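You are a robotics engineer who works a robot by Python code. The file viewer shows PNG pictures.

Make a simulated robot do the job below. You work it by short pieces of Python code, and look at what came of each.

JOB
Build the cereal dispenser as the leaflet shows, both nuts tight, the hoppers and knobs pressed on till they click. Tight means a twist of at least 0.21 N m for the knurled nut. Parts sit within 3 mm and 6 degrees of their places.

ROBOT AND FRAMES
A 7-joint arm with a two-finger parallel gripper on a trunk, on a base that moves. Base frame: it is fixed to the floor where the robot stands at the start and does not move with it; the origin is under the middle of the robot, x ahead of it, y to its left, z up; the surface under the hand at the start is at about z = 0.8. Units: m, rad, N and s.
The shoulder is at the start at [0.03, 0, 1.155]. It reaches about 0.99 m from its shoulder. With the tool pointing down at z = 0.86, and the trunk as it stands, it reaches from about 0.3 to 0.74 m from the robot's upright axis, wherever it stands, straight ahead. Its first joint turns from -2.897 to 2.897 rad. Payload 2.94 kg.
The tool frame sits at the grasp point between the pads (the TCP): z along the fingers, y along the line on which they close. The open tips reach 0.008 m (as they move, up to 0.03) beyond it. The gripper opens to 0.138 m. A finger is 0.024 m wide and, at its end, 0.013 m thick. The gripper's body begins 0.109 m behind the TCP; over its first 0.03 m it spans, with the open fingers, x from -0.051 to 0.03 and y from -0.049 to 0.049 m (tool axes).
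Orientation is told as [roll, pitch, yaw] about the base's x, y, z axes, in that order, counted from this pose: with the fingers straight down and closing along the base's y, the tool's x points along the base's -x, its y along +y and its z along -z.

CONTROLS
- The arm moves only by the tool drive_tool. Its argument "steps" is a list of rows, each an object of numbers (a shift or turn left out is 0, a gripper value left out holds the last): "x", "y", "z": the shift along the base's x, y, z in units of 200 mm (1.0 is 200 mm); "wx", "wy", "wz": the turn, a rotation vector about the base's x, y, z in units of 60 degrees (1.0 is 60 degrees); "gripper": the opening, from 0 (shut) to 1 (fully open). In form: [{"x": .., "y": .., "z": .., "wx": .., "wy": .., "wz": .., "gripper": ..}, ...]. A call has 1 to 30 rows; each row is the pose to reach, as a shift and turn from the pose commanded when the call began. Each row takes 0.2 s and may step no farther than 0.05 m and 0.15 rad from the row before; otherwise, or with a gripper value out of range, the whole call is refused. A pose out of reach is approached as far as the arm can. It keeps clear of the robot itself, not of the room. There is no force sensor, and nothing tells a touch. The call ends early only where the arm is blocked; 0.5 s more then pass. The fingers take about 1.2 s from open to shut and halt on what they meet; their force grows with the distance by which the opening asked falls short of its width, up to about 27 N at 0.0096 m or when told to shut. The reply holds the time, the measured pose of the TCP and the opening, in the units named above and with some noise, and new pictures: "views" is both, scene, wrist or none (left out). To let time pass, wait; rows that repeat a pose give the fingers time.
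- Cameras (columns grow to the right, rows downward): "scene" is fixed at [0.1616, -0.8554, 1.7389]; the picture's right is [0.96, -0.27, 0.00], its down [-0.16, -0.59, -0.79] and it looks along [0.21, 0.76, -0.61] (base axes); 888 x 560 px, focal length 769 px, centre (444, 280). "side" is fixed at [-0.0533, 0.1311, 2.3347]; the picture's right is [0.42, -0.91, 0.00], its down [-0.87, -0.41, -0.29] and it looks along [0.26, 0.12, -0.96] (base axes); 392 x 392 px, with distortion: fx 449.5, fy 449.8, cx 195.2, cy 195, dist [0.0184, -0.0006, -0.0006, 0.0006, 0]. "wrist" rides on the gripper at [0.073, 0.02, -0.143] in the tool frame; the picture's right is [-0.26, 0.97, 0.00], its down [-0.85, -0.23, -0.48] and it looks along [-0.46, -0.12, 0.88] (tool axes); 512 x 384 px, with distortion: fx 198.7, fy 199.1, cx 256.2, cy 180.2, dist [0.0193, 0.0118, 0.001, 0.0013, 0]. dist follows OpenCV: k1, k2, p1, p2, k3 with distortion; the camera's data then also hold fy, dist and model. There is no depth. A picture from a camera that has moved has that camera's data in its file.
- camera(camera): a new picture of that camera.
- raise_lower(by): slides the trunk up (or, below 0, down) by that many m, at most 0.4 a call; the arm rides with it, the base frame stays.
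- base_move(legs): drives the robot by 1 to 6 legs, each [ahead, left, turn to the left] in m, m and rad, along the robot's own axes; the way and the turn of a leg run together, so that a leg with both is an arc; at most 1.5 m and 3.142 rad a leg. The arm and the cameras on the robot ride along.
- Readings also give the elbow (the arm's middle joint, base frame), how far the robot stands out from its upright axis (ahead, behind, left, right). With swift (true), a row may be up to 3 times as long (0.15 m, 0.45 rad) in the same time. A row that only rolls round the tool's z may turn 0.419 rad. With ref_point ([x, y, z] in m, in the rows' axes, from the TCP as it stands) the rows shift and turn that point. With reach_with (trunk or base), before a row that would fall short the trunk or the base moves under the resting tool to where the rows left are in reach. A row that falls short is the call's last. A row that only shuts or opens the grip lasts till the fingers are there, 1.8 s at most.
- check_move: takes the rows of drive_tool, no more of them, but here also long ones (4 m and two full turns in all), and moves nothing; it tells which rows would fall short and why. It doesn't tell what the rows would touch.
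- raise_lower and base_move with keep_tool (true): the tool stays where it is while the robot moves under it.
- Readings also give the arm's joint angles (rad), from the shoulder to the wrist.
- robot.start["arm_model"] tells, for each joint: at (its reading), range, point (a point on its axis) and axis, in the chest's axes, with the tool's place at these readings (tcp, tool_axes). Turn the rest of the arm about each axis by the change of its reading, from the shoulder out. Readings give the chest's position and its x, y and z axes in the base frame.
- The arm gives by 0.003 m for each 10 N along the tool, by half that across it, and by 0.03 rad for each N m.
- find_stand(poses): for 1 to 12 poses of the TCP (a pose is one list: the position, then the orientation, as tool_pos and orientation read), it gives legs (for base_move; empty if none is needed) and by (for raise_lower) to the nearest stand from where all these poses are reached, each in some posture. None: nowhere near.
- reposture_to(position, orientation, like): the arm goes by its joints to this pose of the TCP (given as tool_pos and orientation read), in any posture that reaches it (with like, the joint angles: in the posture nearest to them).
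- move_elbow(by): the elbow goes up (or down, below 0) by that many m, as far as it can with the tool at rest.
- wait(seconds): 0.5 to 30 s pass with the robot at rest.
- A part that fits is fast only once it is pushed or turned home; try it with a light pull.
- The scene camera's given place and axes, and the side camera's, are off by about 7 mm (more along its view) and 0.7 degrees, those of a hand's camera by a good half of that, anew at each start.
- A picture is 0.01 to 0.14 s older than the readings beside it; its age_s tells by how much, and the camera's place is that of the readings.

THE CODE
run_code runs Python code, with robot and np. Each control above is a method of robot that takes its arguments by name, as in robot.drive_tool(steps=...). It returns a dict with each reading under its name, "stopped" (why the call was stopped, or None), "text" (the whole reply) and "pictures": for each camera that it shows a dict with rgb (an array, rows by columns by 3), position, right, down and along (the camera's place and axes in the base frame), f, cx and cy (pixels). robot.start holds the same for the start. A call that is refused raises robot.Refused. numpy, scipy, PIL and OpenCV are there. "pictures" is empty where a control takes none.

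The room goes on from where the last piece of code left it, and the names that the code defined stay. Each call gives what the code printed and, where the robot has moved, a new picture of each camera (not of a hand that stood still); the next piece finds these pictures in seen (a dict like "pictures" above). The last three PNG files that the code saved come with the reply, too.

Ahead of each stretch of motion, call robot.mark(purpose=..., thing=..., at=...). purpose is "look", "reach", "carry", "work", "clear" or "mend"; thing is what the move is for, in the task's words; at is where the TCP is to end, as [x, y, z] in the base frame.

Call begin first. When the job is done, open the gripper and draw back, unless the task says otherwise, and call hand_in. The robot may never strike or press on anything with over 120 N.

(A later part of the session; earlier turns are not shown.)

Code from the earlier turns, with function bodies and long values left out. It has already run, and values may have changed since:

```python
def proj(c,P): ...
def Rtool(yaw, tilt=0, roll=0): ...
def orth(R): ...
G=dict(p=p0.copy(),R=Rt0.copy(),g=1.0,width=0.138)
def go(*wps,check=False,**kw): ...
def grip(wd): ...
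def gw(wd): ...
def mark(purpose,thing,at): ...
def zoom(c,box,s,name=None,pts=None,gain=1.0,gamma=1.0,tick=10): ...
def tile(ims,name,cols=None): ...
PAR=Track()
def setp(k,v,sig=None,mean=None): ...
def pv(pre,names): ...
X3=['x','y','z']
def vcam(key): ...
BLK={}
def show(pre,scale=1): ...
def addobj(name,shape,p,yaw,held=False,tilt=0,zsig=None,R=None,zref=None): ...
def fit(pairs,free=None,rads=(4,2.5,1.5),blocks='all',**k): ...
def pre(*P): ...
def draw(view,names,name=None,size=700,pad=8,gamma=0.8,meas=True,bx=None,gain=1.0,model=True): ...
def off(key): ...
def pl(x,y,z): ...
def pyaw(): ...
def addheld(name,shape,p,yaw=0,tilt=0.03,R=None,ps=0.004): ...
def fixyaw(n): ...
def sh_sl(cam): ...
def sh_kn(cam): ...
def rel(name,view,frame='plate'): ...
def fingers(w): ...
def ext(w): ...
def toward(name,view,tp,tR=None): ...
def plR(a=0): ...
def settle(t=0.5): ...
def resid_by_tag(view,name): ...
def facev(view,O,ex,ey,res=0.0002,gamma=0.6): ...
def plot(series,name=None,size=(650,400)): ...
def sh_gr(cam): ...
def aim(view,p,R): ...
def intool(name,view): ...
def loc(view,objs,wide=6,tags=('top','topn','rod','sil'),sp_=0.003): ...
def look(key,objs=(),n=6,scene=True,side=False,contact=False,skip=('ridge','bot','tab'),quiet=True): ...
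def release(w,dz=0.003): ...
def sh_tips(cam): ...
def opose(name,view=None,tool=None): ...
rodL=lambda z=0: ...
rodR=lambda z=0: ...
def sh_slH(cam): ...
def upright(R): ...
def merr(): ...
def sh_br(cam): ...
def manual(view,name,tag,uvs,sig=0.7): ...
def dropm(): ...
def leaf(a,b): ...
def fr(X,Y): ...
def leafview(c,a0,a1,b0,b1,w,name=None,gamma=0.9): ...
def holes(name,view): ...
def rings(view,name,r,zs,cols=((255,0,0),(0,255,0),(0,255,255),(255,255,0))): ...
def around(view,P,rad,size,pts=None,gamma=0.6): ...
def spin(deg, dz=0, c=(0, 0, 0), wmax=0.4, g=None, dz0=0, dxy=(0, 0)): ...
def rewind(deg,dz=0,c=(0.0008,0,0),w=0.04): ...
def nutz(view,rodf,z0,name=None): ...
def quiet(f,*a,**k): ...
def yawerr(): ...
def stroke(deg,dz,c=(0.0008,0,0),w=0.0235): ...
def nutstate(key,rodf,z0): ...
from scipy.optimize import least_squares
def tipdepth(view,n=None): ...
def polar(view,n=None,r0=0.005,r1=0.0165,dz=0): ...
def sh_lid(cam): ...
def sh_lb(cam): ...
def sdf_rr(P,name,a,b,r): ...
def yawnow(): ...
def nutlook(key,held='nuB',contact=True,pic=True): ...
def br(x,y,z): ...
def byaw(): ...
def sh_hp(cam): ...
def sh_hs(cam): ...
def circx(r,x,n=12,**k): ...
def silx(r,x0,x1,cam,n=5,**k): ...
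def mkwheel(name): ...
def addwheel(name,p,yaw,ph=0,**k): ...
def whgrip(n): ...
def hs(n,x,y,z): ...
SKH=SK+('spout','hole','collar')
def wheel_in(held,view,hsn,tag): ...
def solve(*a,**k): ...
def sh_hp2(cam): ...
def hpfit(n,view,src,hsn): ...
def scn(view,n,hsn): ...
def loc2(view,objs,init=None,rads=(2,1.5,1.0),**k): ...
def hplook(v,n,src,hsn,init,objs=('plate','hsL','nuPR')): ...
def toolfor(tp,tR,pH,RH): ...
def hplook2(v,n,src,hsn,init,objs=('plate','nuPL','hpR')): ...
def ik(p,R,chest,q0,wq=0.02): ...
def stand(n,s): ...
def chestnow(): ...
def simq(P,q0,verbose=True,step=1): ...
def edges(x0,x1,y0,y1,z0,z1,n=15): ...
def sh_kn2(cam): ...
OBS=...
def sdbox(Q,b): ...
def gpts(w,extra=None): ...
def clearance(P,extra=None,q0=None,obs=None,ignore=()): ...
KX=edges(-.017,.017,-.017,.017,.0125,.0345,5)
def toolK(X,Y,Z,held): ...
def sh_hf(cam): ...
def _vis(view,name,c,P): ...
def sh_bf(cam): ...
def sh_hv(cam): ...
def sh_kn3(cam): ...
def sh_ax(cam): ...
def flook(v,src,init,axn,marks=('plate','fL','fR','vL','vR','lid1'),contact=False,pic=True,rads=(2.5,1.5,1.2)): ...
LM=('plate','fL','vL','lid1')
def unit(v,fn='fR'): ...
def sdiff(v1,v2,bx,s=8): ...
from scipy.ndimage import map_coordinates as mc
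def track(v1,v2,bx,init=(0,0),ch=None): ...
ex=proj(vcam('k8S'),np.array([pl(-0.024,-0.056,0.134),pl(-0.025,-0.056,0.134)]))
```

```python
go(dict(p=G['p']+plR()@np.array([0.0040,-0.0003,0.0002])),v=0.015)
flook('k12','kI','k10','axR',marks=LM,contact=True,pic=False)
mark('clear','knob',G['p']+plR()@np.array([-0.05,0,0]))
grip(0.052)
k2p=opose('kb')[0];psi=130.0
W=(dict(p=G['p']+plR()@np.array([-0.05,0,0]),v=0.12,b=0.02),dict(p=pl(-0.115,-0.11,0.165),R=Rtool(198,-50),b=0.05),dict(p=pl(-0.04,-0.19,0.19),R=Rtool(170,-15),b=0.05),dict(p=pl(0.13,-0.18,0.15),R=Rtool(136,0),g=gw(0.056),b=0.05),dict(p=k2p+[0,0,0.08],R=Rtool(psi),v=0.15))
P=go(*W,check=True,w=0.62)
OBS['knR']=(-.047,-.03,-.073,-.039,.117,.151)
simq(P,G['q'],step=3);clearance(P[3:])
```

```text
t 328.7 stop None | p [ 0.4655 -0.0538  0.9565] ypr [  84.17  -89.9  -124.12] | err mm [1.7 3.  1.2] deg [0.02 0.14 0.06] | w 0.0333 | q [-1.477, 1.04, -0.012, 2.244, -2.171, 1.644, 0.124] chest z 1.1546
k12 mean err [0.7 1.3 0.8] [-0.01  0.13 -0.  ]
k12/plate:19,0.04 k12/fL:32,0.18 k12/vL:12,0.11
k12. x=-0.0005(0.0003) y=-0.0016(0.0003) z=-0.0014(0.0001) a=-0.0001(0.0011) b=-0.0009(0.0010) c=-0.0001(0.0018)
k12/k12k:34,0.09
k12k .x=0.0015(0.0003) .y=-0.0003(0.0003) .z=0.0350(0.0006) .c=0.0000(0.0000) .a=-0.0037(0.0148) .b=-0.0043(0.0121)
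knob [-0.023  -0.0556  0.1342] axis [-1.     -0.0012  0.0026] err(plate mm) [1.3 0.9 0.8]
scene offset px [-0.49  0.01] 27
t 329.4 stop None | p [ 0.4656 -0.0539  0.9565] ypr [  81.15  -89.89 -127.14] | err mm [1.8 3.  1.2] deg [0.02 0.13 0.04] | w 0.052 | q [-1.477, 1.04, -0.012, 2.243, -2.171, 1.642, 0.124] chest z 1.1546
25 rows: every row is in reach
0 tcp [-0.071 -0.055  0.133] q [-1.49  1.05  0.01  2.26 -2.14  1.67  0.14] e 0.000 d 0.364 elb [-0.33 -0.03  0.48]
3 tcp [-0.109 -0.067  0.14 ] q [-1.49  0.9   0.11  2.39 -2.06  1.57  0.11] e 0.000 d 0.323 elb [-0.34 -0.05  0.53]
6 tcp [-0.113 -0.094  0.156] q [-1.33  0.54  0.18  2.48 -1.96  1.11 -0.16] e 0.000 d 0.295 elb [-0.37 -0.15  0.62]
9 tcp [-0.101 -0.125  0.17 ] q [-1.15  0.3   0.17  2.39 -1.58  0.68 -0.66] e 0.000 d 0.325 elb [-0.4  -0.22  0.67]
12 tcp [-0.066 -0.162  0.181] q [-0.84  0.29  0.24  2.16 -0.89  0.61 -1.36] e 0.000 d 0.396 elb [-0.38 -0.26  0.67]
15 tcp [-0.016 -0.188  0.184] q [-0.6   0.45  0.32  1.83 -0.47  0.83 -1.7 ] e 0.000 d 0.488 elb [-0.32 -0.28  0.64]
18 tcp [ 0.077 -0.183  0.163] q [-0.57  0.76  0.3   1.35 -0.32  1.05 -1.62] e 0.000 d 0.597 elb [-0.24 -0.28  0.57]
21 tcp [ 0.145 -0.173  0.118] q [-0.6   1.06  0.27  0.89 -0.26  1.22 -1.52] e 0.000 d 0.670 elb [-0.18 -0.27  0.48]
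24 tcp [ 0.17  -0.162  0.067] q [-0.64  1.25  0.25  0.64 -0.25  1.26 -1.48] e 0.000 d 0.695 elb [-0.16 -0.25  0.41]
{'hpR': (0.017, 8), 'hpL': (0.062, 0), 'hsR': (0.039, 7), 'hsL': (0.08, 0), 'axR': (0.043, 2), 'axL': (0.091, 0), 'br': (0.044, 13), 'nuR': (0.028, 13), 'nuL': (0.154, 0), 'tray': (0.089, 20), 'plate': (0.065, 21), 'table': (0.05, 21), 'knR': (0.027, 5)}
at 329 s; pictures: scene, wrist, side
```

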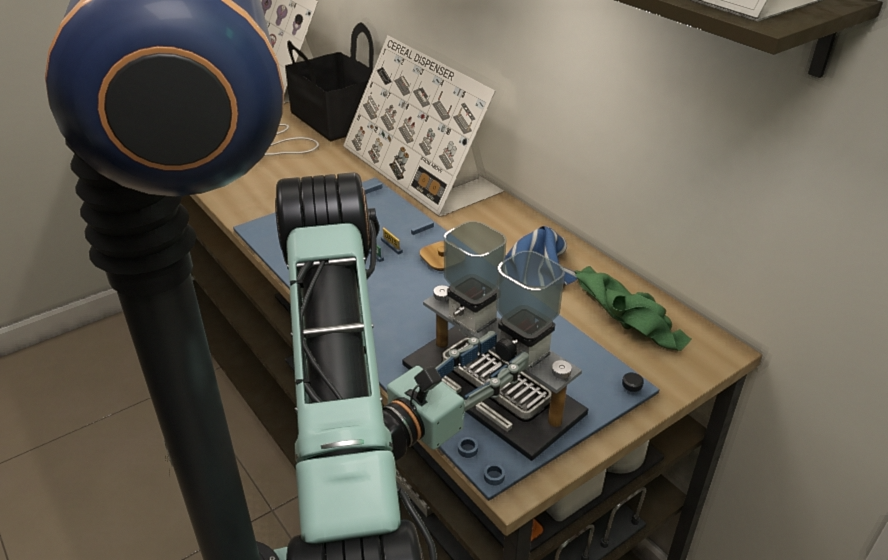

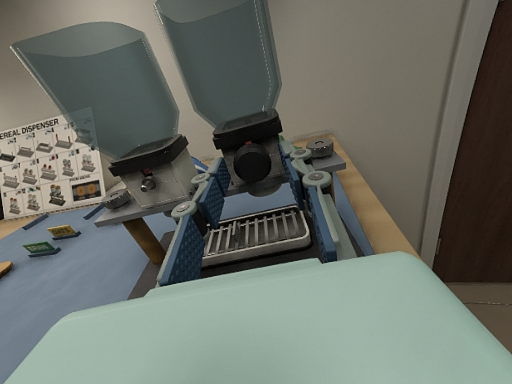

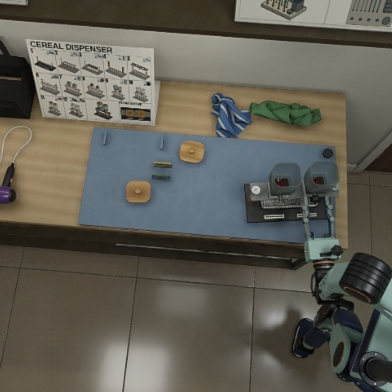

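```python
flook('k13','kI','k12','axR',marks=LM,contact=True,pic=True)
W=(dict(p=G['p']+plR()@np.array([-0.05,0,0]),v=0.12,b=0.02),dict(p=pl(-0.118,-0.118,0.165),R=Rtool(198,-50),b=0.05),dict(p=pl(-0.045,-0.205,0.19),R=Rtool(170,-15),b=0.05),dict(p=pl(0.13,-0.185,0.15),R=Rtool(136,0),g=gw(0.056),b=0.05),dict(p=k2p+[0,0,0.08],R=Rtool(psi),v=0.15))
P=go(*W,check=True,w=0.62);clearance(P[3:]);q=simq(P,G['q'],step=4)
```

```text
k13 mean err [0.8 1.5 0.7] [ 0.01  0.15 -0.01]
k13/plate:17,0.06 k13/fL:31,0.18 k13/vL:12,0.13
k13. x=-0.0004(0.0003) y=-0.0016(0.0003) z=-0.0012(0.0001) a=-0.0005(0.0011) b=-0.0010(0.0010) c=-0.0001(0.0018)
k13/k13k:35,0.09
k13k .x=0.0010(0.0003) .y=-0.0004(0.0003) .z=0.0349(0.0006) .c=0.0000(0.0000) .a=-0.0002(0.0147) .b=0.0021(0.0121)
knob [-0.0228 -0.0554  0.1337] axis [-1.      0.0024 -0.0035] err(plate mm) [1.4 0.9 0.7]
scene offset px [-0.33 -0.04] 32
25 rows: every row is in reach
{'hpR': (0.029, 8), 'hpL': (0.063, 0), 'hsR': (0.049, 7), 'hsL': (0.082, 0), 'axR': (0.044, 1), 'axL': (0.093, 0), 'br': (0.048, 13), 'nuR': (0.033, 13), 'nuL': (0.155, 0), 'tray': (0.089, 20), 'plate': (0.065, 21), 'table': (0.05, 21), 'knR': (0.03, 1)}
0 tcp [-0.071 -0.055  0.133] q [-1.49  1.05  0.01  2.26 -2.14  1.67  0.14] e 0.000 d 0.364 elb [-0.33 -0.03  0.48]
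4 tcp [-0.112 -0.079  0.145] q [-1.44  0.78  0.14  2.45 -2.05  1.44  0.04] e 0.000 d 0.305 elb [-0.35 -0.08  0.57]
8 tcp [-0.113 -0.122  0.166] q [-1.21  0.34  0.17  2.47 -1.77  0.79 -0.45] e 0.000 d 0.300 elb [-0.4  -0.21  0.66]
12 tcp [-0.07  -0.175  0.181] q [-0.83  0.27  0.22  2.19 -0.88  0.59 -1.38] e 0.000 d 0.386 elb [-0.39 -0.26  0.67]
16 tcp [ 0.011 -0.199  0.177] q [-0.58  0.53  0.29  1.71 -0.4   0.88 -1.71] e 0.000 d 0.519 elb [-0.3  -0.29  0.63]
20 tcp [ 0.129 -0.182  0.138] q [-0.58  0.97  0.26  1.01 -0.24  1.18 -1.57] e 0.000 d 0.654 elb [-0.2  -0.28  0.51]
24 tcp [ 0.17  -0.162  0.067] q [-0.65  1.25  0.23  0.64 -0.23  1.26 -1.49] e 0.000 d 0.695 elb [-0.16 -0.25  0.41]
at 329 s; pictures: scene, wrist, side, a.png
```

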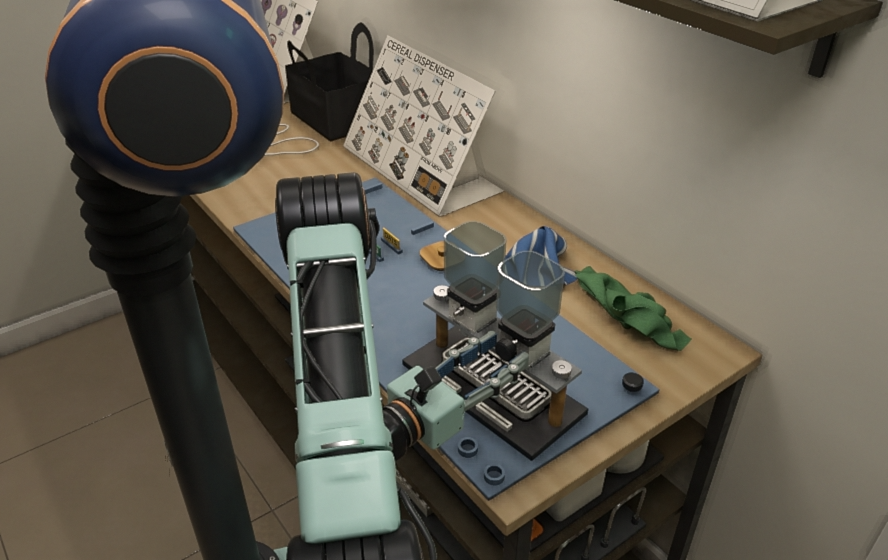

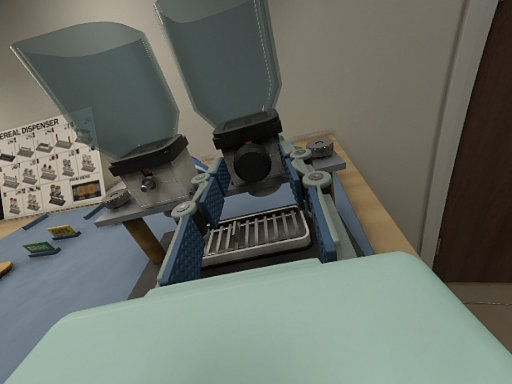

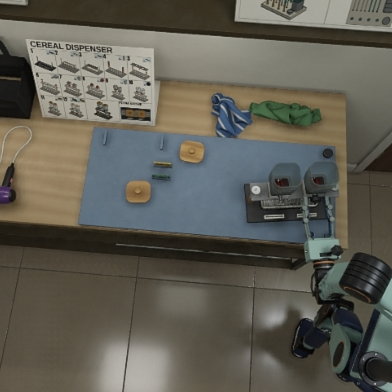

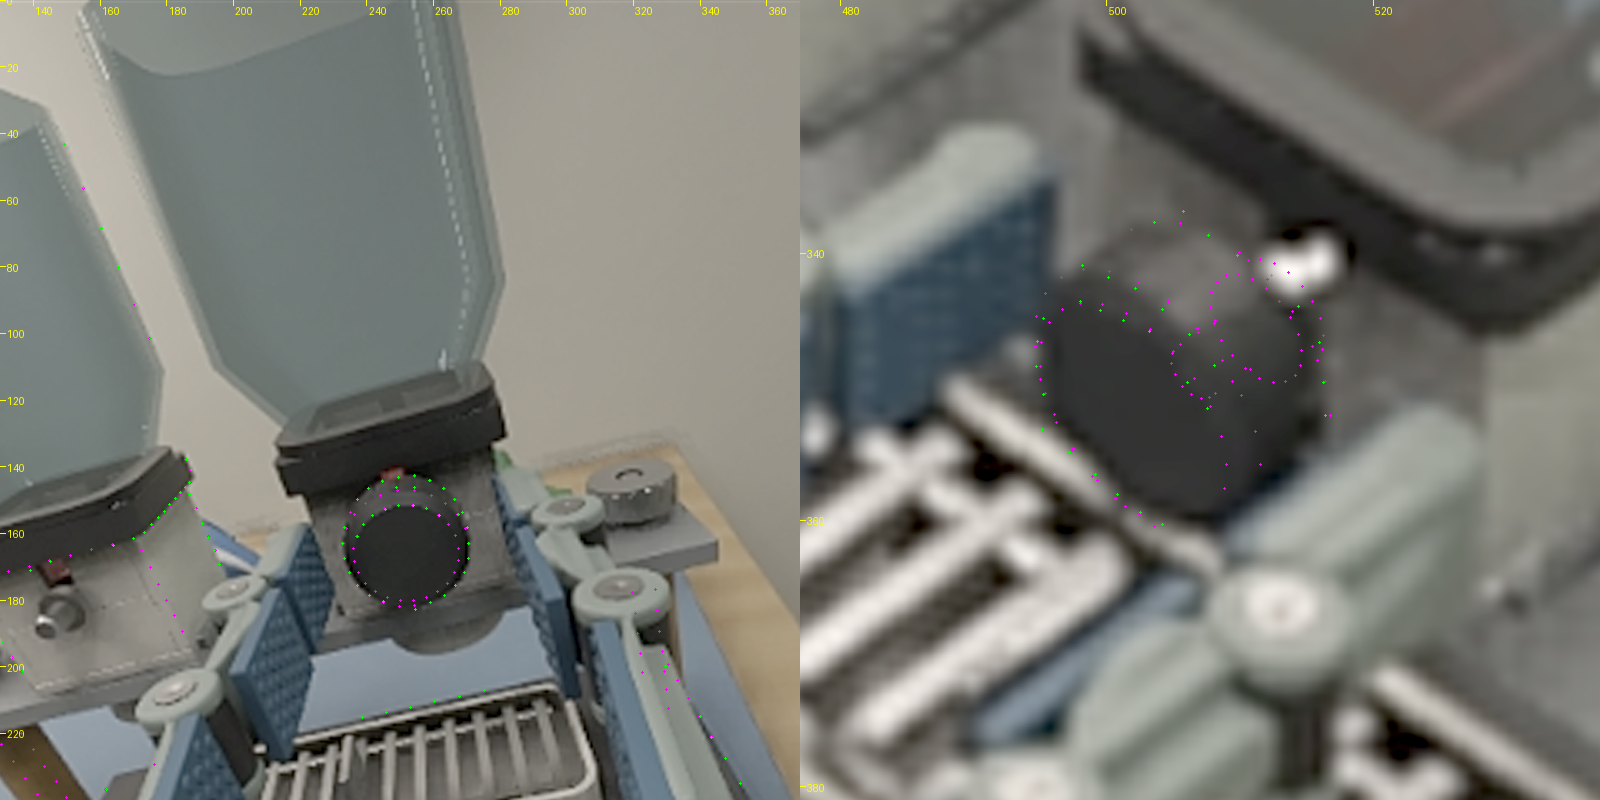

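```python
mark('reach','knob',k2p+[0,0,0.0355])
go(*W,w=0.62)
look('j1',['plate'],skip=SKH+('under','vert','slotw','foot','cvert','rim','throat'))
loc('j1',['kb','plate','mat'],wide=5,tags=('far','under_','ksil'))
print(intool('kb','j1'),off('j1')[0])
draw('j1',['kb','plate','mat'],'a.png',size=1100,gamma=0.5)
```

```text
t 334.9 stop None | p [ 0.7158 -0.0417  0.8893] ypr [130.05  -0.1    0.28] | err mm [ 0.7  0.1 -0.1] deg [-0.26  0.15  0.05] | w 0.0558 | q [-0.665, 1.253, 0.183, 0.63, -0.185, 1.276, -1.504] chest z 1.1529
j1 mean err [-0.1 -1.1  0.4] [-0.38  0.21  0.13]
j1/kb:28,0.09
j1/kb:54,0.10 j1/plate:39,0.27 j1/mat:11,0.22
j1. x=0.0004(0.0001) y=-0.0014(0.0002) z=0.0000(0.0003) a=-0.0001(0.0014) b=0.0002(0.0012) c=-0.0001(0.0008)
(array([-0.0019, -0.0016,  0.0802]), array([-130.1186,   -0.2205,    0.3846])) [-0.0003  0.0019 -0.0002]
at 335 s; pictures: scene, wrist, side, a.png
```

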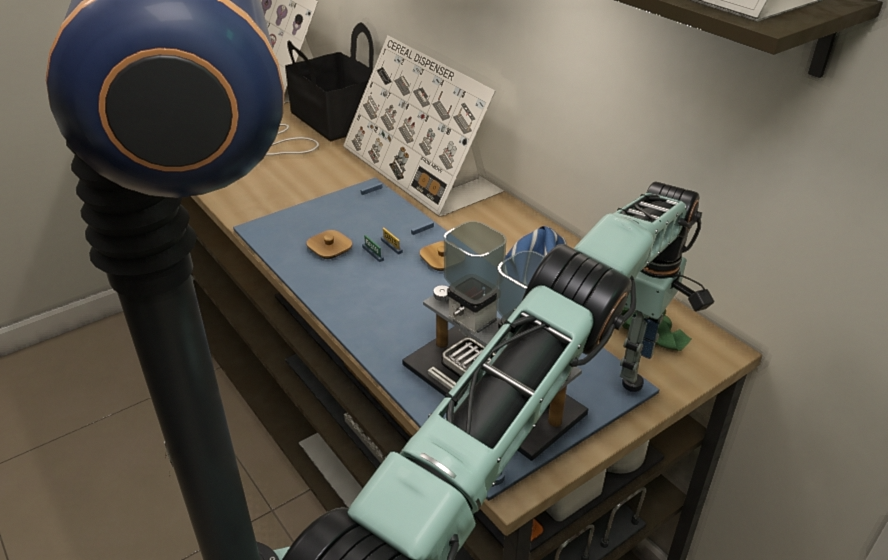

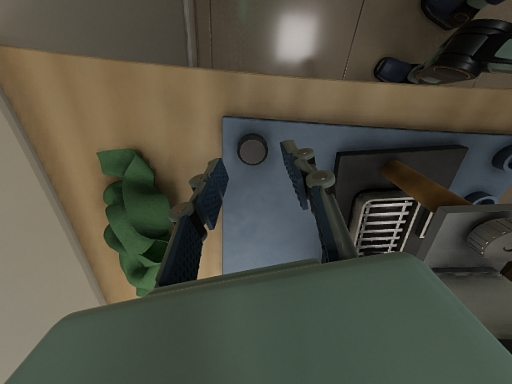

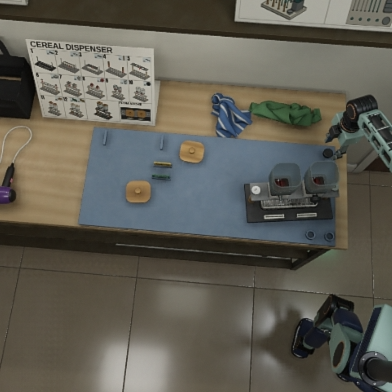

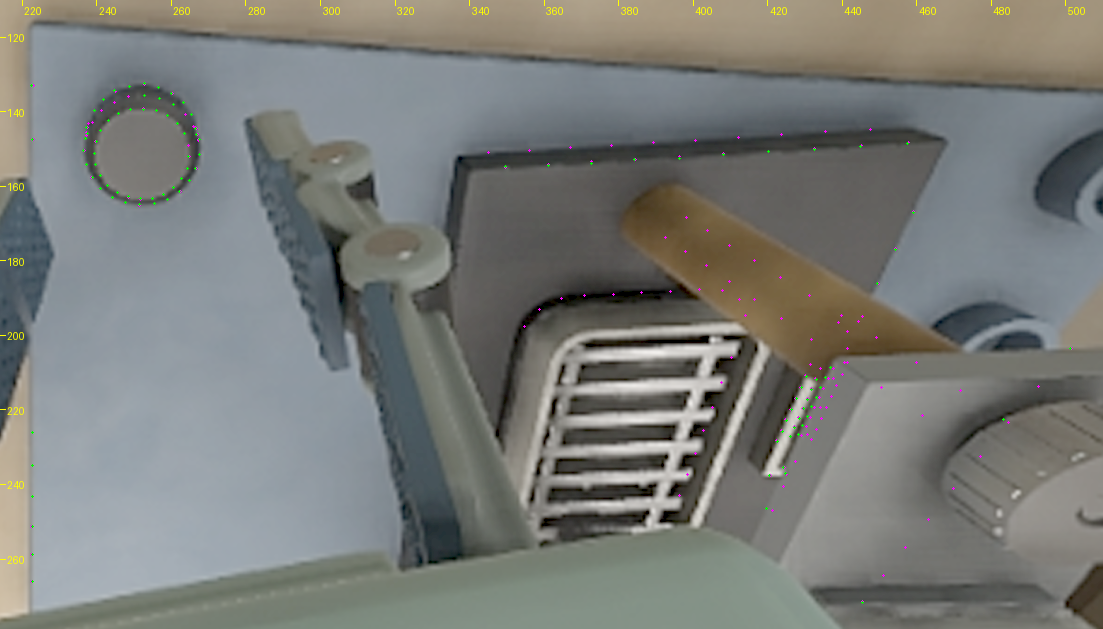

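```python
pt=k2p+[0,0,0.0358]
a=aim('j1',pt,Rtool(psi));a['p']=a['p']-0.3*off('j1')[0]
a['R']=orth(a['R']+Rtool(psi))
go(dict(**a,g=gw(0.052)),v=0.1)
look('j2',['plate'],skip=SKH+('under','vert','slotw','foot','cvert','rim','throat','slot','slotin'))
loc2('j2',['plate','kb','mat'],thr=4,rads=(3,2,1.2))
print(intool('kb','j2'))
draw('j2',['kb'],'a.png',pad=25,size=800,gamma=0.5)
```

```text
t 336.1 stop None | p [ 0.7159 -0.0401  0.8442] ypr [130.05   0.06   0.25] | err mm [ 1.   0.4 -0.9] deg [-0.31  0.34  0.11] | w 0.0526 | q [-0.665, 1.325, 0.183, 0.616, -0.188, 1.215, -1.504] chest z 1.1529
j2 mean err [ 0.7 -1.2 -0.8] [-0.3   0.31  0.18]
j2/plate:18,0.15 j2/kb:57,0.09 j2/mat:6,0.11
j2. x=0.0004(0.0001) y=-0.0017(0.0002) z=-0.0001(0.0003) a=0.0001(0.0012) b=-0.0005(0.0011) c=0.0007(0.0009)
(array([-0.001 , -0.0003,  0.0351]), array([-130.1606,   -0.1678,    0.103 ]))
at 336 s; pictures: scene, wrist, side, a.png
```

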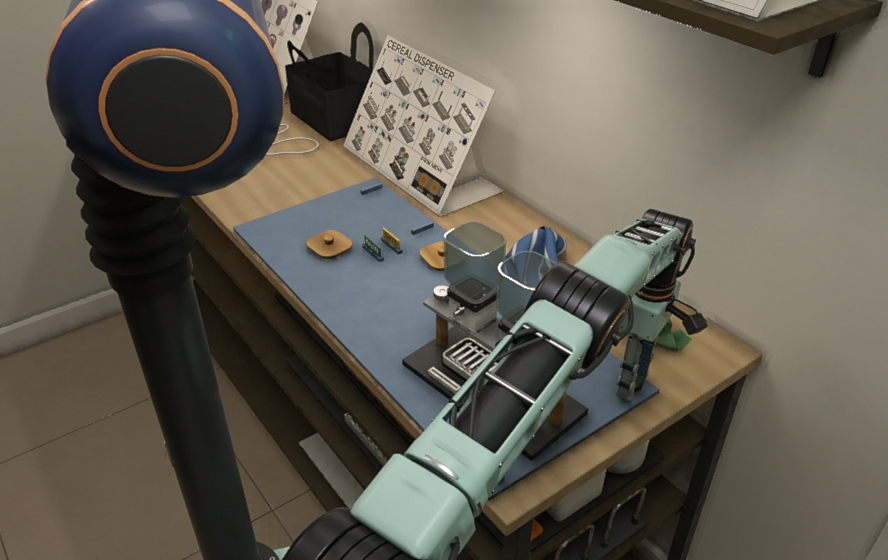

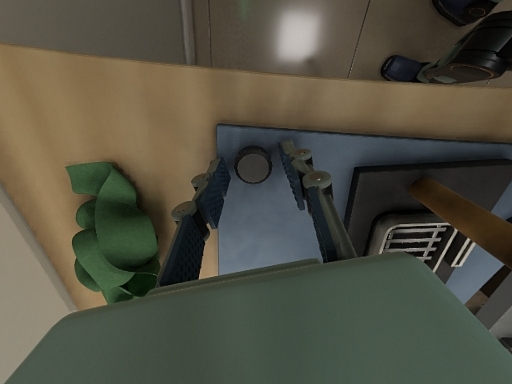

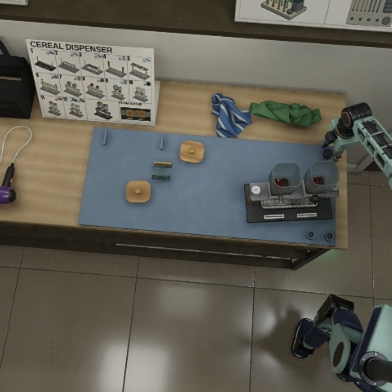

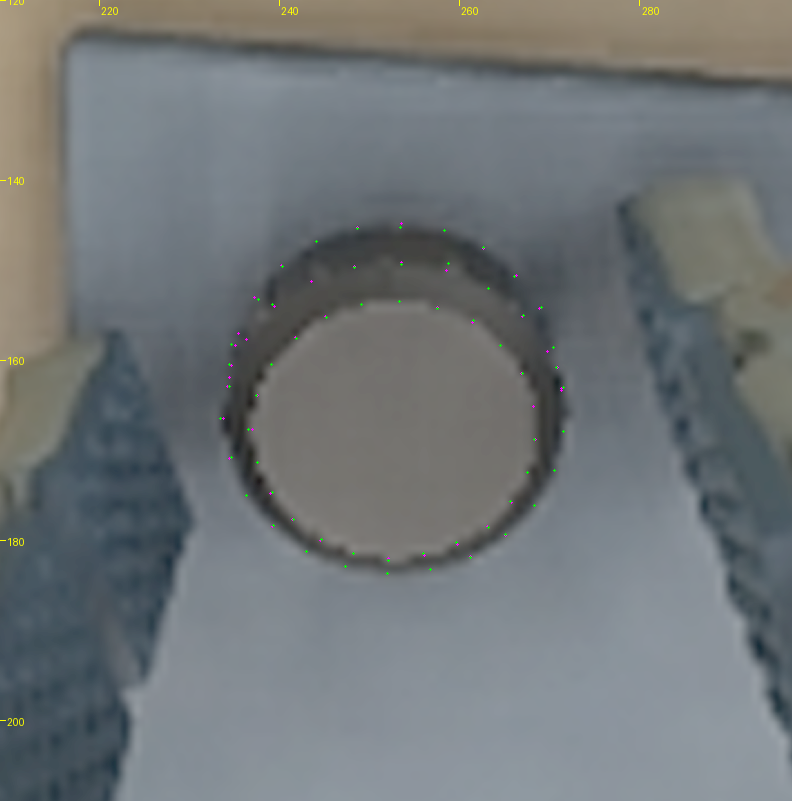

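```python
grip(0.020)
look('j3',['plate'],skip=SKH+('under','vert','slotw','foot','cvert','rim','throat'))
addheld('jH','knob2',[-0.001,0,0.0351],yaw=0,tilt=0.003,ps=0.001);fixyaw('jH');setp('jH.z',0.0351,0.0003)
fit([('j3','jH')],free=pre('jH.'),thr=4,rads=(2,1.2,1.0));show('jH.')
addheld('jI','knob3',pv('jH.',X3),tilt=0.003,ps=0.0005);fixyaw('jI')
fit([(v,'axL') for v in('k4','k5','k6','k7','k10','k12','k4S','k10S')],free=pre('axL'),rads=(1.5,1.0),thr=2.5)
print(rel('axL','k4')[0])
tile([draw(v,['axL'],pad=6,size=400,gamma=0.6) for v in('k4','k5','k7','k12')],'a.png',cols=4)
AXL=rel('axL','k4')[0]
pe,Re=toolK(AXL[0]-0.006,AXL[1],AXL[2],'jI')
W=(dict(p=G['p']+[0,0,0.035],v=0.12,b=0.02),dict(p=pl(0.12,-0.187,0.165),R=Rtool(138,0),b=0.05),dict(p=pl(-0.045,-0.205,0.19),R=Rtool(170,-15),b=0.05),dict(p=pl(-0.125,-0.105,0.168),R=Rtool(198,-50),b=0.05),dict(p=pe+plR()@np.array([-0.04,0,0]),R=Re,b=0.02),dict(p=pe,v=0.07))
P=go(*W,check=True,w=0.62);q=simq(P,G['q'],step=3);clearance(P[2:],KX)
```

```text
t 336.8 stop None | p [ 0.7169 -0.0403  0.8441] ypr [130.09   0.34  -0.25] | err mm [ 2.   0.1 -0.9] deg [0.23 0.14 0.15] | w 0.0336 | q [-0.66, 1.311, 0.185, 0.642, -0.187, 1.194, -1.506] chest z 1.1529
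j3 mean err [ 1.4 -1.3 -0.3] [0.18 0.09 0.22]
j3/jH:45,0.08
jH. x=-0.0011(0.0002) y=-0.0001(0.0001) z=0.0351(0.0003) c=0.0000(0.0000) a=-0.0001(0.0030) b=0.0000(0.0029)
k4/axL:24,0.14 k5/axL:27,0.08 k6/axL:26,0.13 k7/axL:25,0.07 k10/axL:26,0.15 k12/axL:25,0.09 k4S/axL:26,0.15 k10S/axL:24,0.23
[-0.0334  0.0566  0.1335]
26 rows: every row is in reach
0 tcp [ 0.171 -0.16   0.037] q [-0.67  1.29  0.18  0.64 -0.19  1.22 -1.5 ] e 0.000 d 0.696 elb [-0.16 -0.25  0.4 ]
3 tcp [ 0.138 -0.178  0.127] q [-0.61  1.01  0.21  0.94 -0.19  1.2  -1.57] e 0.000 d 0.663 elb [-0.19 -0.27  0.49]
6 tcp [ 0.056 -0.194  0.175] q [-0.59  0.66  0.24  1.46 -0.29  1.01 -1.71] e 0.000 d 0.575 elb [-0.26 -0.28  0.59]
9 tcp [-0.037 -0.199  0.187] q [-0.65  0.36  0.26  1.94 -0.48  0.76 -1.74] e 0.000 d 0.457 elb [-0.35 -0.28  0.66]
12 tcp [-0.082 -0.158  0.18 ] q [-0.93  0.25  0.2   2.25 -1.06  0.58 -1.19] e 0.000 d 0.368 elb [-0.4  -0.25  0.67]
15 tcp [-0.118 -0.109  0.169] q [-1.18  0.33  0.25  2.44 -1.68  0.81 -0.52] e 0.000 d 0.310 elb [-0.4  -0.21  0.66]
18 tcp [-0.12  -0.032  0.153] q [-1.43  0.67  0.24  2.34 -1.89  1.28 -0.18] e 0.000 d 0.340 elb [-0.36 -0.11  0.59]
21 tcp [-0.115  0.046  0.137] q [-1.62  1.01  0.14  2.07 -1.95  1.61 -0.1 ] e 0.000 d 0.420 elb [-0.37 -0.02  0.49]
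24 tcp [-0.083  0.056  0.135] q [-1.6   1.05  0.08  1.99 -2.01  1.6  -0.12] e 0.000 d 0.443 elb [-0.36 -0.02  0.48]
25 tcp [-0.074  0.056  0.135] q [-1.59  1.06  0.08  1.98 -2.02  1.58 -0.12] e 0.000 d 0.446 elb [-0.36 -0.02  0.48]
{'hpR': (0.036, 10), 'hpL': (0.008, 23), 'hsR': (0.055, 11), 'hsL': (0.021, 23), 'axR': (0.05, 15), 'axL': (0.013, 23), 'br': (0.021, 23), 'nuR': (0.037, 5), 'nuL': (0.039, 23), 'tray': (0.096, 0), 'plate': (0.079, 0), 'table': (0.07, 0), 'knR': (0.035, 15)}
at 337 s; pictures: scene, wrist, side, a.png
```

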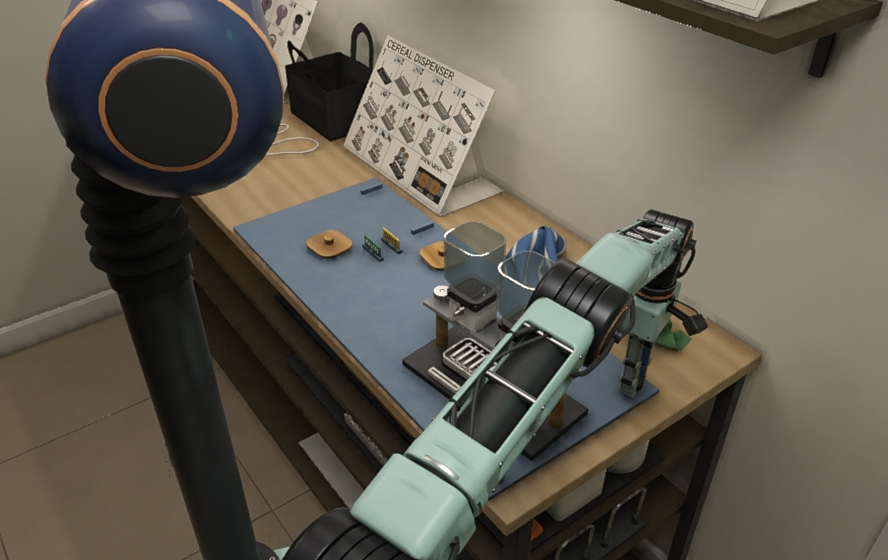

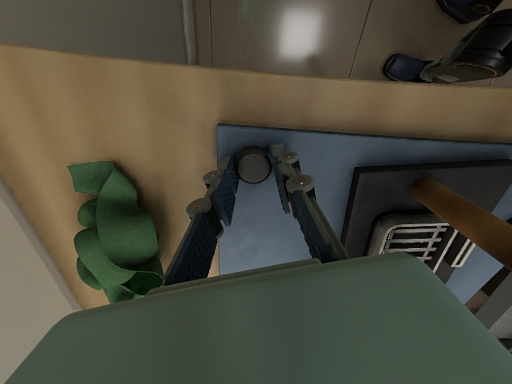

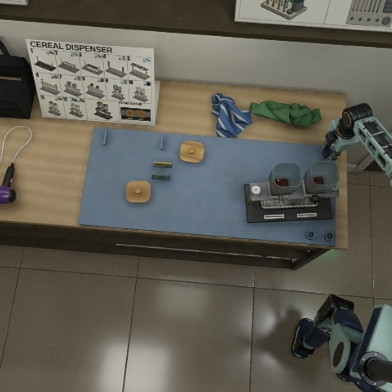

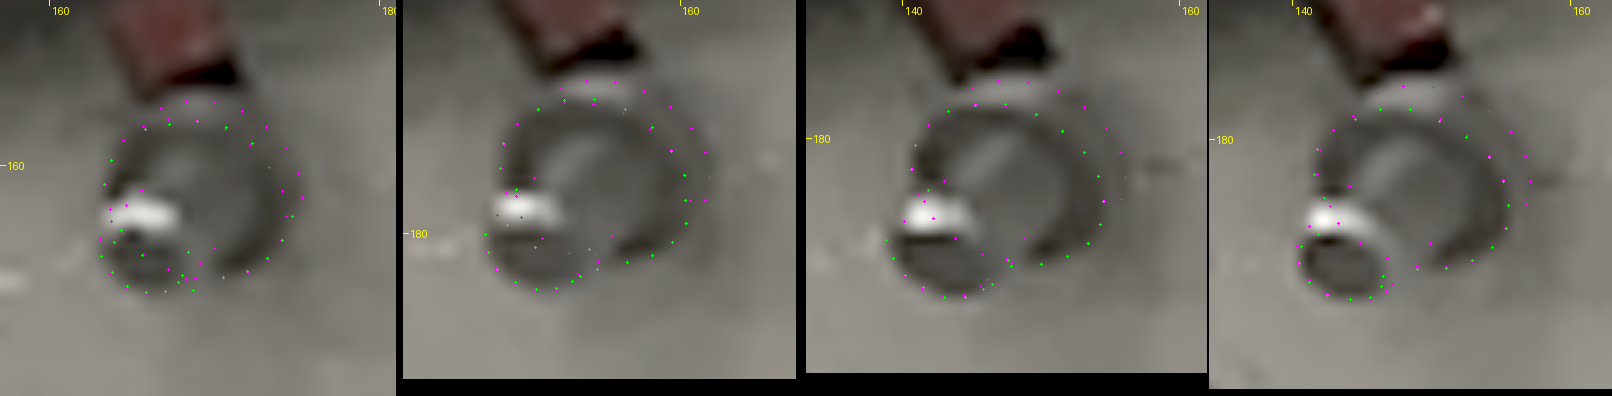

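```python
mark('carry','knob',pe+plR()@np.array([0.016,0,0]))
go(*W,w=0.62)
for n in('fR','vR'):
    for k in list(BLK):
        if k.endswith(':'+n):BLK.pop(k)
flook('j4','jI','k5','axL',marks=('plate','fL','vL','lid1','lid2'),rads=(4,2.5,1.5,1.2))
```

```text
t 342.5 stop None | p [0.3984 0.0343 0.9579] ypr [-124.79  -89.9    27.01] | err mm [2.4 0.6 1.2] deg [-0.09  0.06 -0.18] | w 0.0336 | q [-1.637, 1.054, 0.024, 1.981, -1.995, 1.543, -0.108] chest z 1.1541
j4 mean err [0.8 0.3 0.7] [-0.14  0.07 -0.17]
j4/plate:93,0.13 j4/fL:22,0.27 j4/lid1:58,0.22 j4/lid2:54,0.24
j4. x=-0.0006(0.0001) y=-0.0009(0.0001) z=-0.0005(0.0001) a=-0.0018(0.0004) b=0.0001(0.0008) c=-0.0019(0.0004)
j4/j4k:39,0.11
j4k .x=-0.0010(0.0003) .y=-0.0002(0.0003) .z=0.0353(0.0006) .c=0.0000(0.0000) .a=-0.0079(0.0146) .b=0.0069(0.0117)
knob [-0.0397  0.056   0.1333] axis [-1.     -0.0029 -0.0037] err(plate mm) [ 0.8 -0.1  0.7]
scene offset px [-0.16  0.06] 22
at 342 s; pictures: scene, wrist, side, a.png
```

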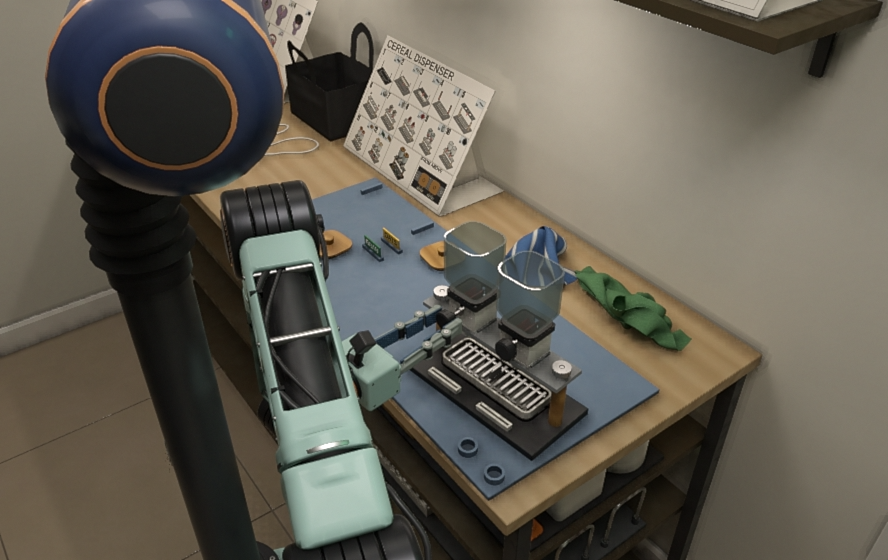

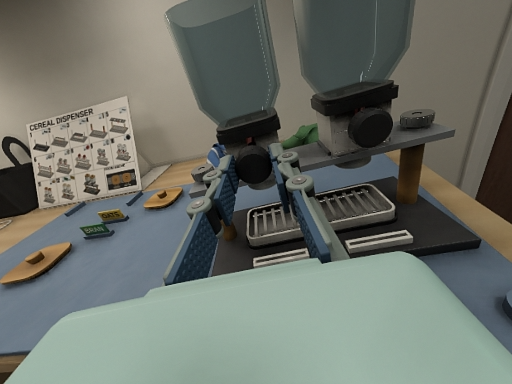

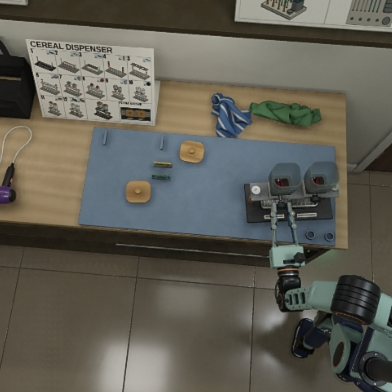

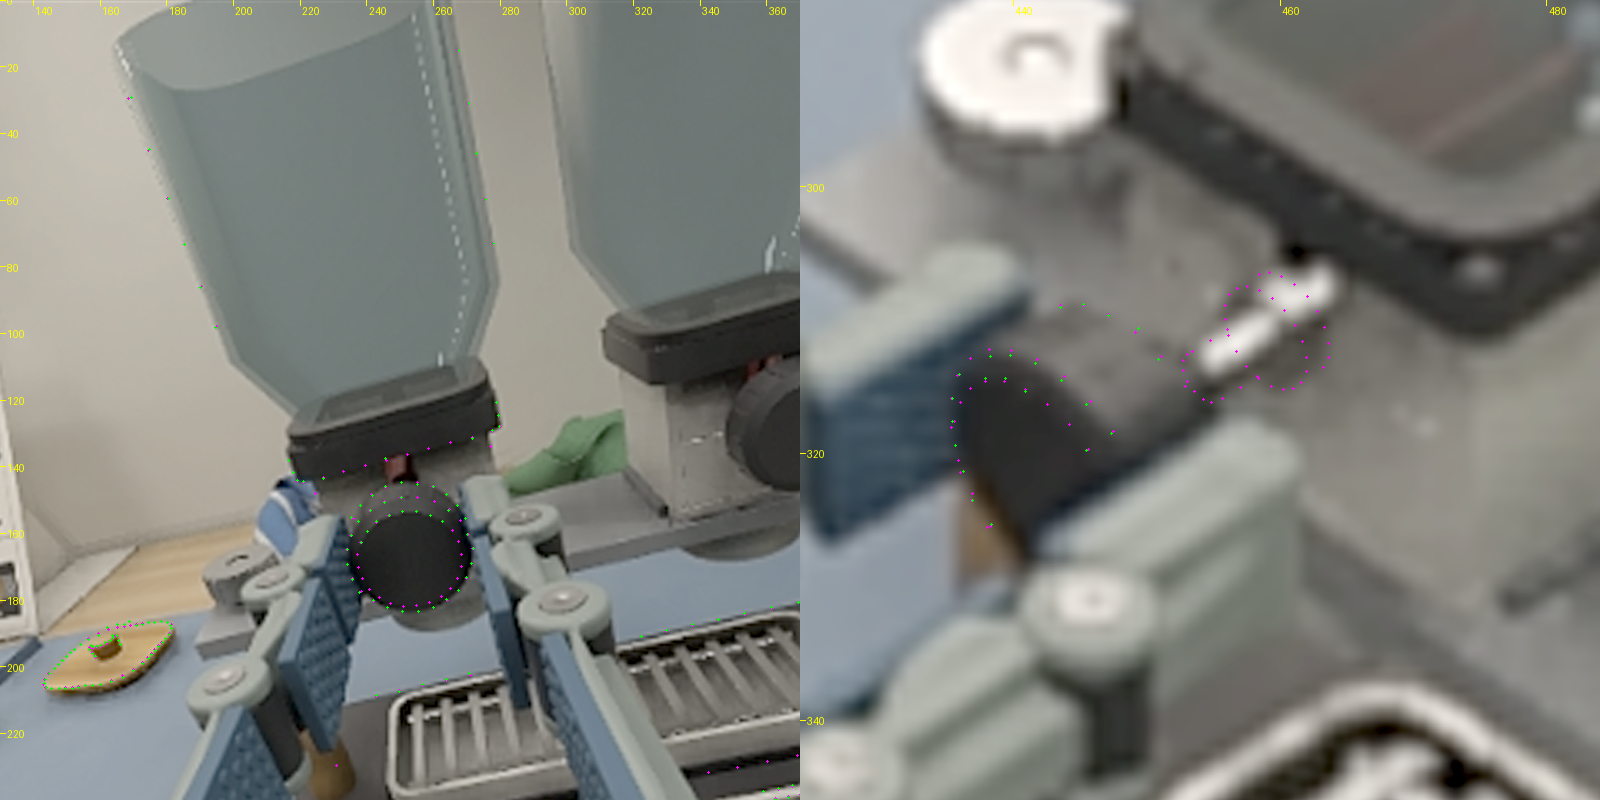

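```python
mark('work','knob',G['p']+plR()@np.array([0.018,0,0]))
go(dict(p=G['p']+plR()@np.array([0.0105,0.0002,0.0003])),v=0.018)
LM2=('plate','lid1','lid2','nuPR','brF')
LM2=('plate','lid1','lid2')
flook('j5','jI','j4','axL',marks=LM2,contact=True);unit('j5','fL')
def trk(v1,v2,i=0):
    print(v2,'collar',track(v1+'S',v2+'S',(459,305.5,463,310.5),(i,-i*.7)),'hopper',track(v1+'S',v2+'S',(466,300,490,313)))
trk('j4','j5')
```

```text
t 343.4 stop None | p [0.406  0.0405 0.9566] ypr [-32.43 -89.92 119.41] | err mm [ 0.8  1.6 -0.5] deg [-0.04 -0.07 -0.22] | w 0.0336 | q [-1.625, 1.058, 0.012, 1.965, -2.011, 1.529, -0.113] chest z 1.1541
j5 mean err [0.  0.5 0.2] [-0.03 -0.03 -0.22]
j5/plate:60,0.08 j5/lid1:55,0.18 j5/lid2:51,0.20
j5. x=-0.0010(0.0002) y=-0.0017(0.0002) z=-0.0004(0.0002) a=-0.0022(0.0006) b=-0.0004(0.0009) c=-0.0003(0.0006)
j5/j5k:36,0.09
j5k .x=-0.0012(0.0004) .y=-0.0002(0.0003) .z=0.0355(0.0006) .c=0.0000(0.0000) .a=-0.0061(0.0148) .b=0.0023(0.0119)
knob [-0.03    0.0562  0.1334] axis [-1.     -0.002  -0.0018] err(plate mm) [0.2 0.4 0.2]
scene offset px [-0.72 -0.08] 23
j5/j5f:20,0.18 j5S/j5f:31,0.11
hopper moved mm [ 0.4 -0.4  1. ] deg [-1.13 -0.66 -0.16]
j5 collar [ 1.02 -0.84] hopper [ 0.33 -0.35]
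at 343 s; pictures: scene, wrist, side, a.png
```

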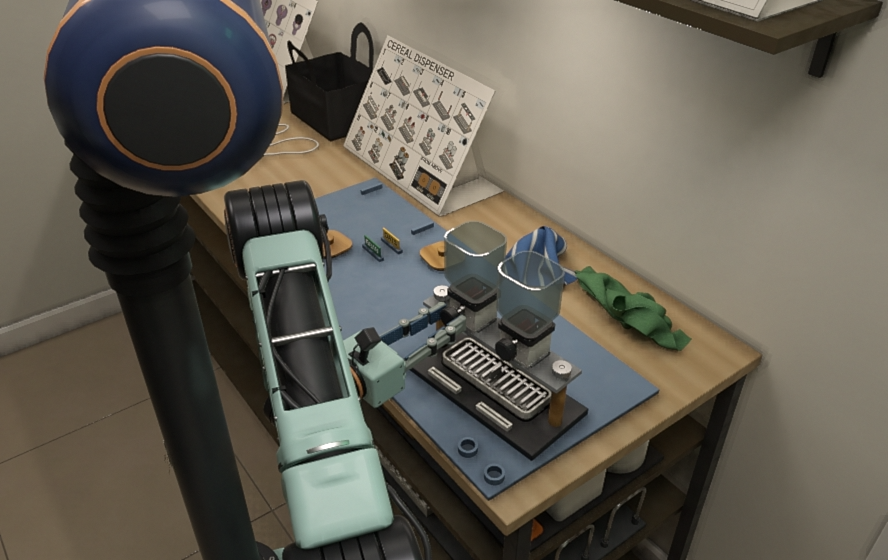

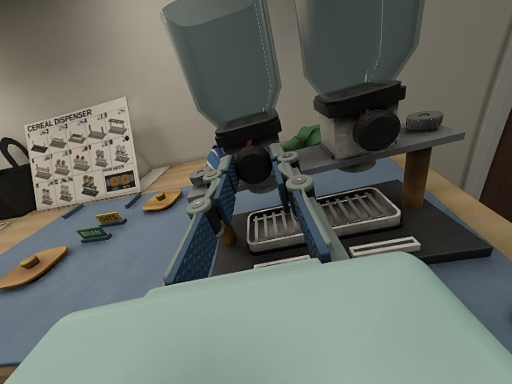

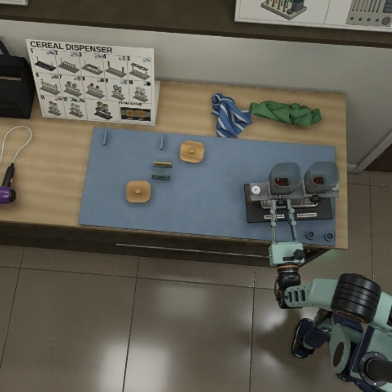

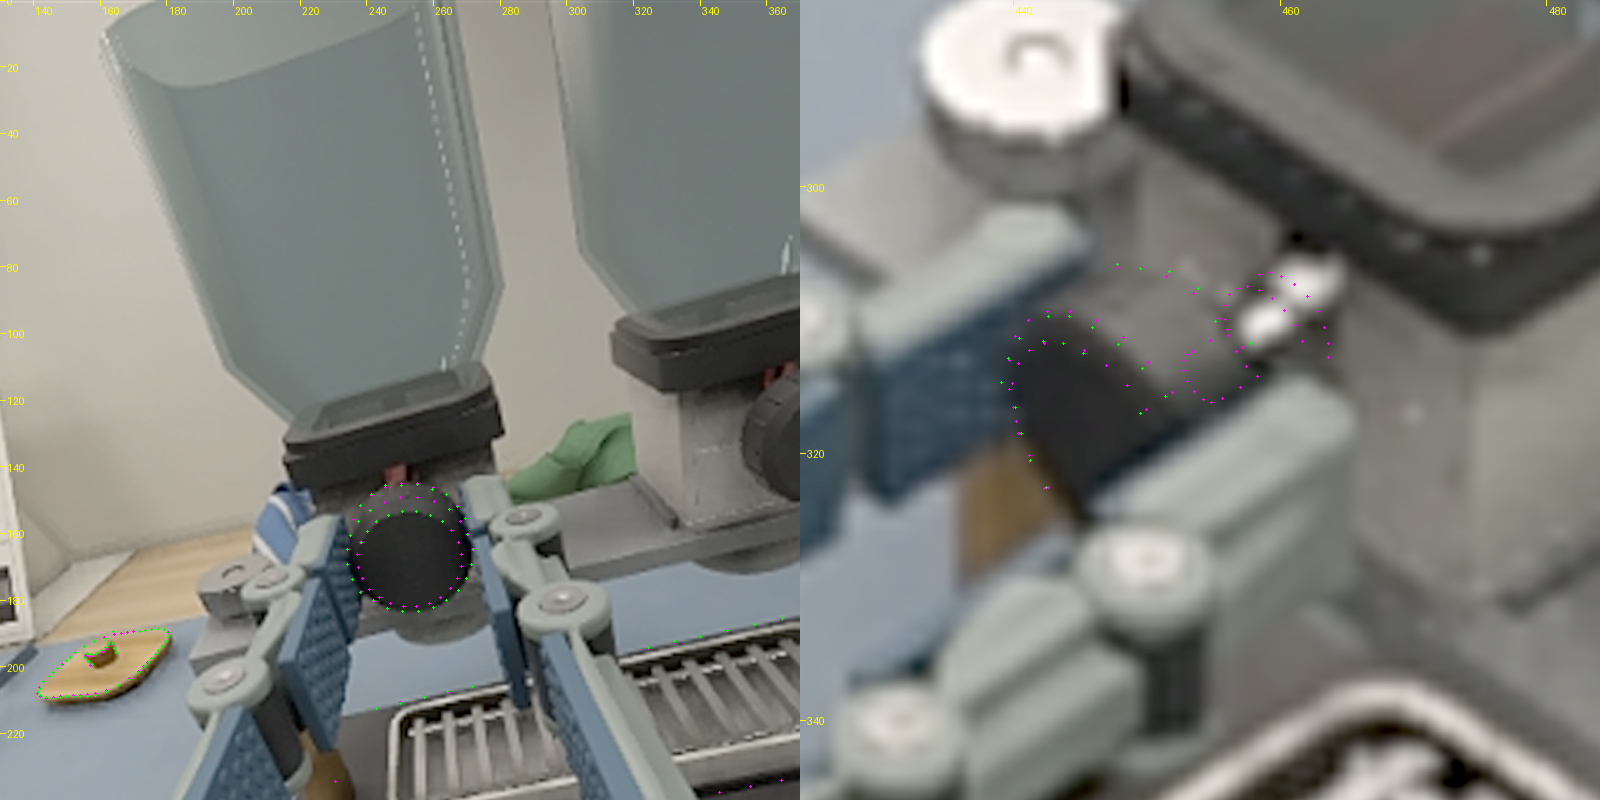

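```python
c=vcam('j4S');P0=pl(-0.033,0.056,0.134);J=np.array([proj(c,(P0+plR()[:,i]*0.001)[None])[0]-proj(c,P0[None])[0] for i in range(3)]);print('px/mm',J.round(2))
print('finger j4->j5',track('j4S','j5S',(438,324,450,334),(4.3,-3)),track('j4S','j5S',(426,306,440,316),(4.3,-3)),track('j4S','j5S',(436,312,447,322),(4.3,-3)))
# localise j5/j4 on the left unit only, as was done on the right
for v,src in(('k5','kI'),('k6','kI'),('j4','jI'),('j5','jI')):
    fn='fR' if v[0]=='k' else 'fL'
    n='tmpF';addobj(n,'hopF',opose(fn)[0],np.degrees(PAR[fn+'.c']),zsig=0.001,tilt=0);fixyaw(n)
    d=plR()[:,0]
    BLK['tmpc']=lambda n=n,fn=fn:np.array([((opose(n)[0]-opose(fn)[0])@d-(0.0009 if v=='j5' else 0))/0.0001])
    fit([(v,n)],free=pre(n),rads=(2,1.2),thr=4,tags=('foot','cvert'))
    a=rel(n,v)[0];k=rel(src,v)[0];print(v,'collar',a,'knob',k,'knob-collar mm',((k-a)*1000).round(2))
    BLK.pop('e:%s:%s'%(v,n));BLK.pop('tmpc')
tile([zoom(vcam(v),(225,120,280,160),9,gamma=0.5) for v in('k5','k6','j4','j5')],'a.png',cols=2)
```

```text
px/mm [[ 0.45 -0.28]
 [-0.45 -0.29]
 [ 0.01 -0.49]]
finger j4->j5 [ 4.18 -2.99] [ 4.47 -3.01] [ 4.25 -2.8 ]
k5/tmpF:10,0.13
k5 collar [ 0.0074 -0.0564  0.1509] knob [-0.0372 -0.0559  0.1335] knob-collar mm [-44.59   0.5  -17.47]
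k6/tmpF:9,0.12
k6 collar [ 0.0074 -0.0566  0.1508] knob [-0.0309 -0.056   0.1333] knob-collar mm [-38.25   0.59 -17.52]
j4/tmpF:11,0.11
j4 collar [0.0081 0.0557 0.1508] knob [-0.0398  0.0559  0.1332] knob-collar mm [-47.94   0.16 -17.58]
j5/tmpF:8,0.11
j5 collar [0.009  0.0558 0.151 ] knob [-0.0303  0.056   0.1335] knob-collar mm [-39.33   0.23 -17.44]
at 343 s; pictures: a.png
```

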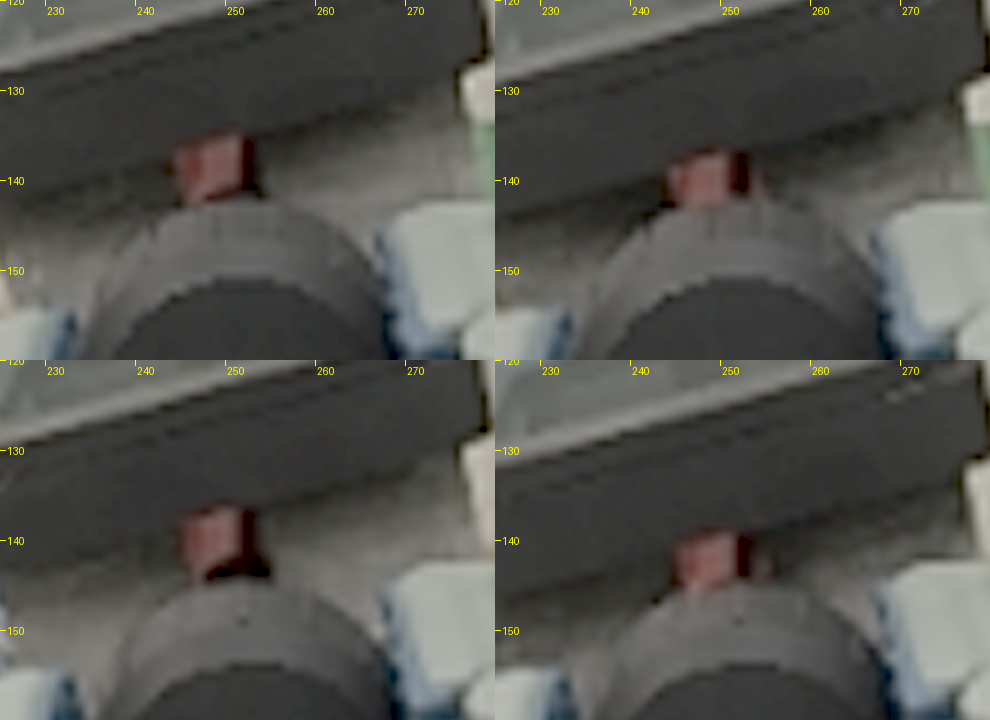

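```python
go(dict(p=G['p']+plR()@np.array([0.0025,0.0004,0.0])),v=0.008)
flook('j6','jI','j5','axL',marks=LM2,contact=True);unit('j6','fL')
trk('j5','j6');print('finger',track('j5S','j6S',(442,321,454,331),(0.5,-0.3)),'knob',track('j5S','j6S',(440,309,451,319),(0.5,-0.3)))
```

```text
t 344.2 stop None | p [0.4077 0.0433 0.9563] ypr [  28.66  -89.84 -179.47] | err mm [ 0.5  2.8 -0.7] deg [ 0.08 -0.14 -0.25] | w 0.0336 | q [-1.623, 1.061, 0.009, 1.958, -2.014, 1.527, -0.115] chest z 1.1541
j6 mean err [-0.1  1.3  0. ] [ 0.03 -0.12 -0.22]
j6/plate:46,0.07 j6/lid1:57,0.16 j6/lid2:49,0.22
j6. x=-0.0003(0.0003) y=-0.0023(0.0002) z=-0.0005(0.0002) a=-0.0012(0.0006) b=-0.0007(0.0009) c=-0.0016(0.0006)
j6/j6k:37,0.12
j6k .x=-0.0009(0.0004) .y=-0.0001(0.0003) .z=0.0351(0.0006) .c=0.0000(0.0000) .a=-0.0076(0.0148) .b=0.0064(0.0120)
knob [-0.0273  0.0564  0.1335] axis [-1.     -0.0023 -0.0085] err(plate mm) [0.5 1.2 0. ]
scene offset px [-0.15  0.12] 23
j6/j6f:19,0.16 j6S/j6f:31,0.14
hopper moved mm [ 0.5 -0.3  0.9] deg [-0.85 -0.59 -0.04]
j6 collar [0.01 0.01] hopper [-0.01 -0.01]
finger [ 1.28 -0.97] knob [ 1.29 -0.94]
at 344 s; pictures: scene, wrist, side, a.png
```

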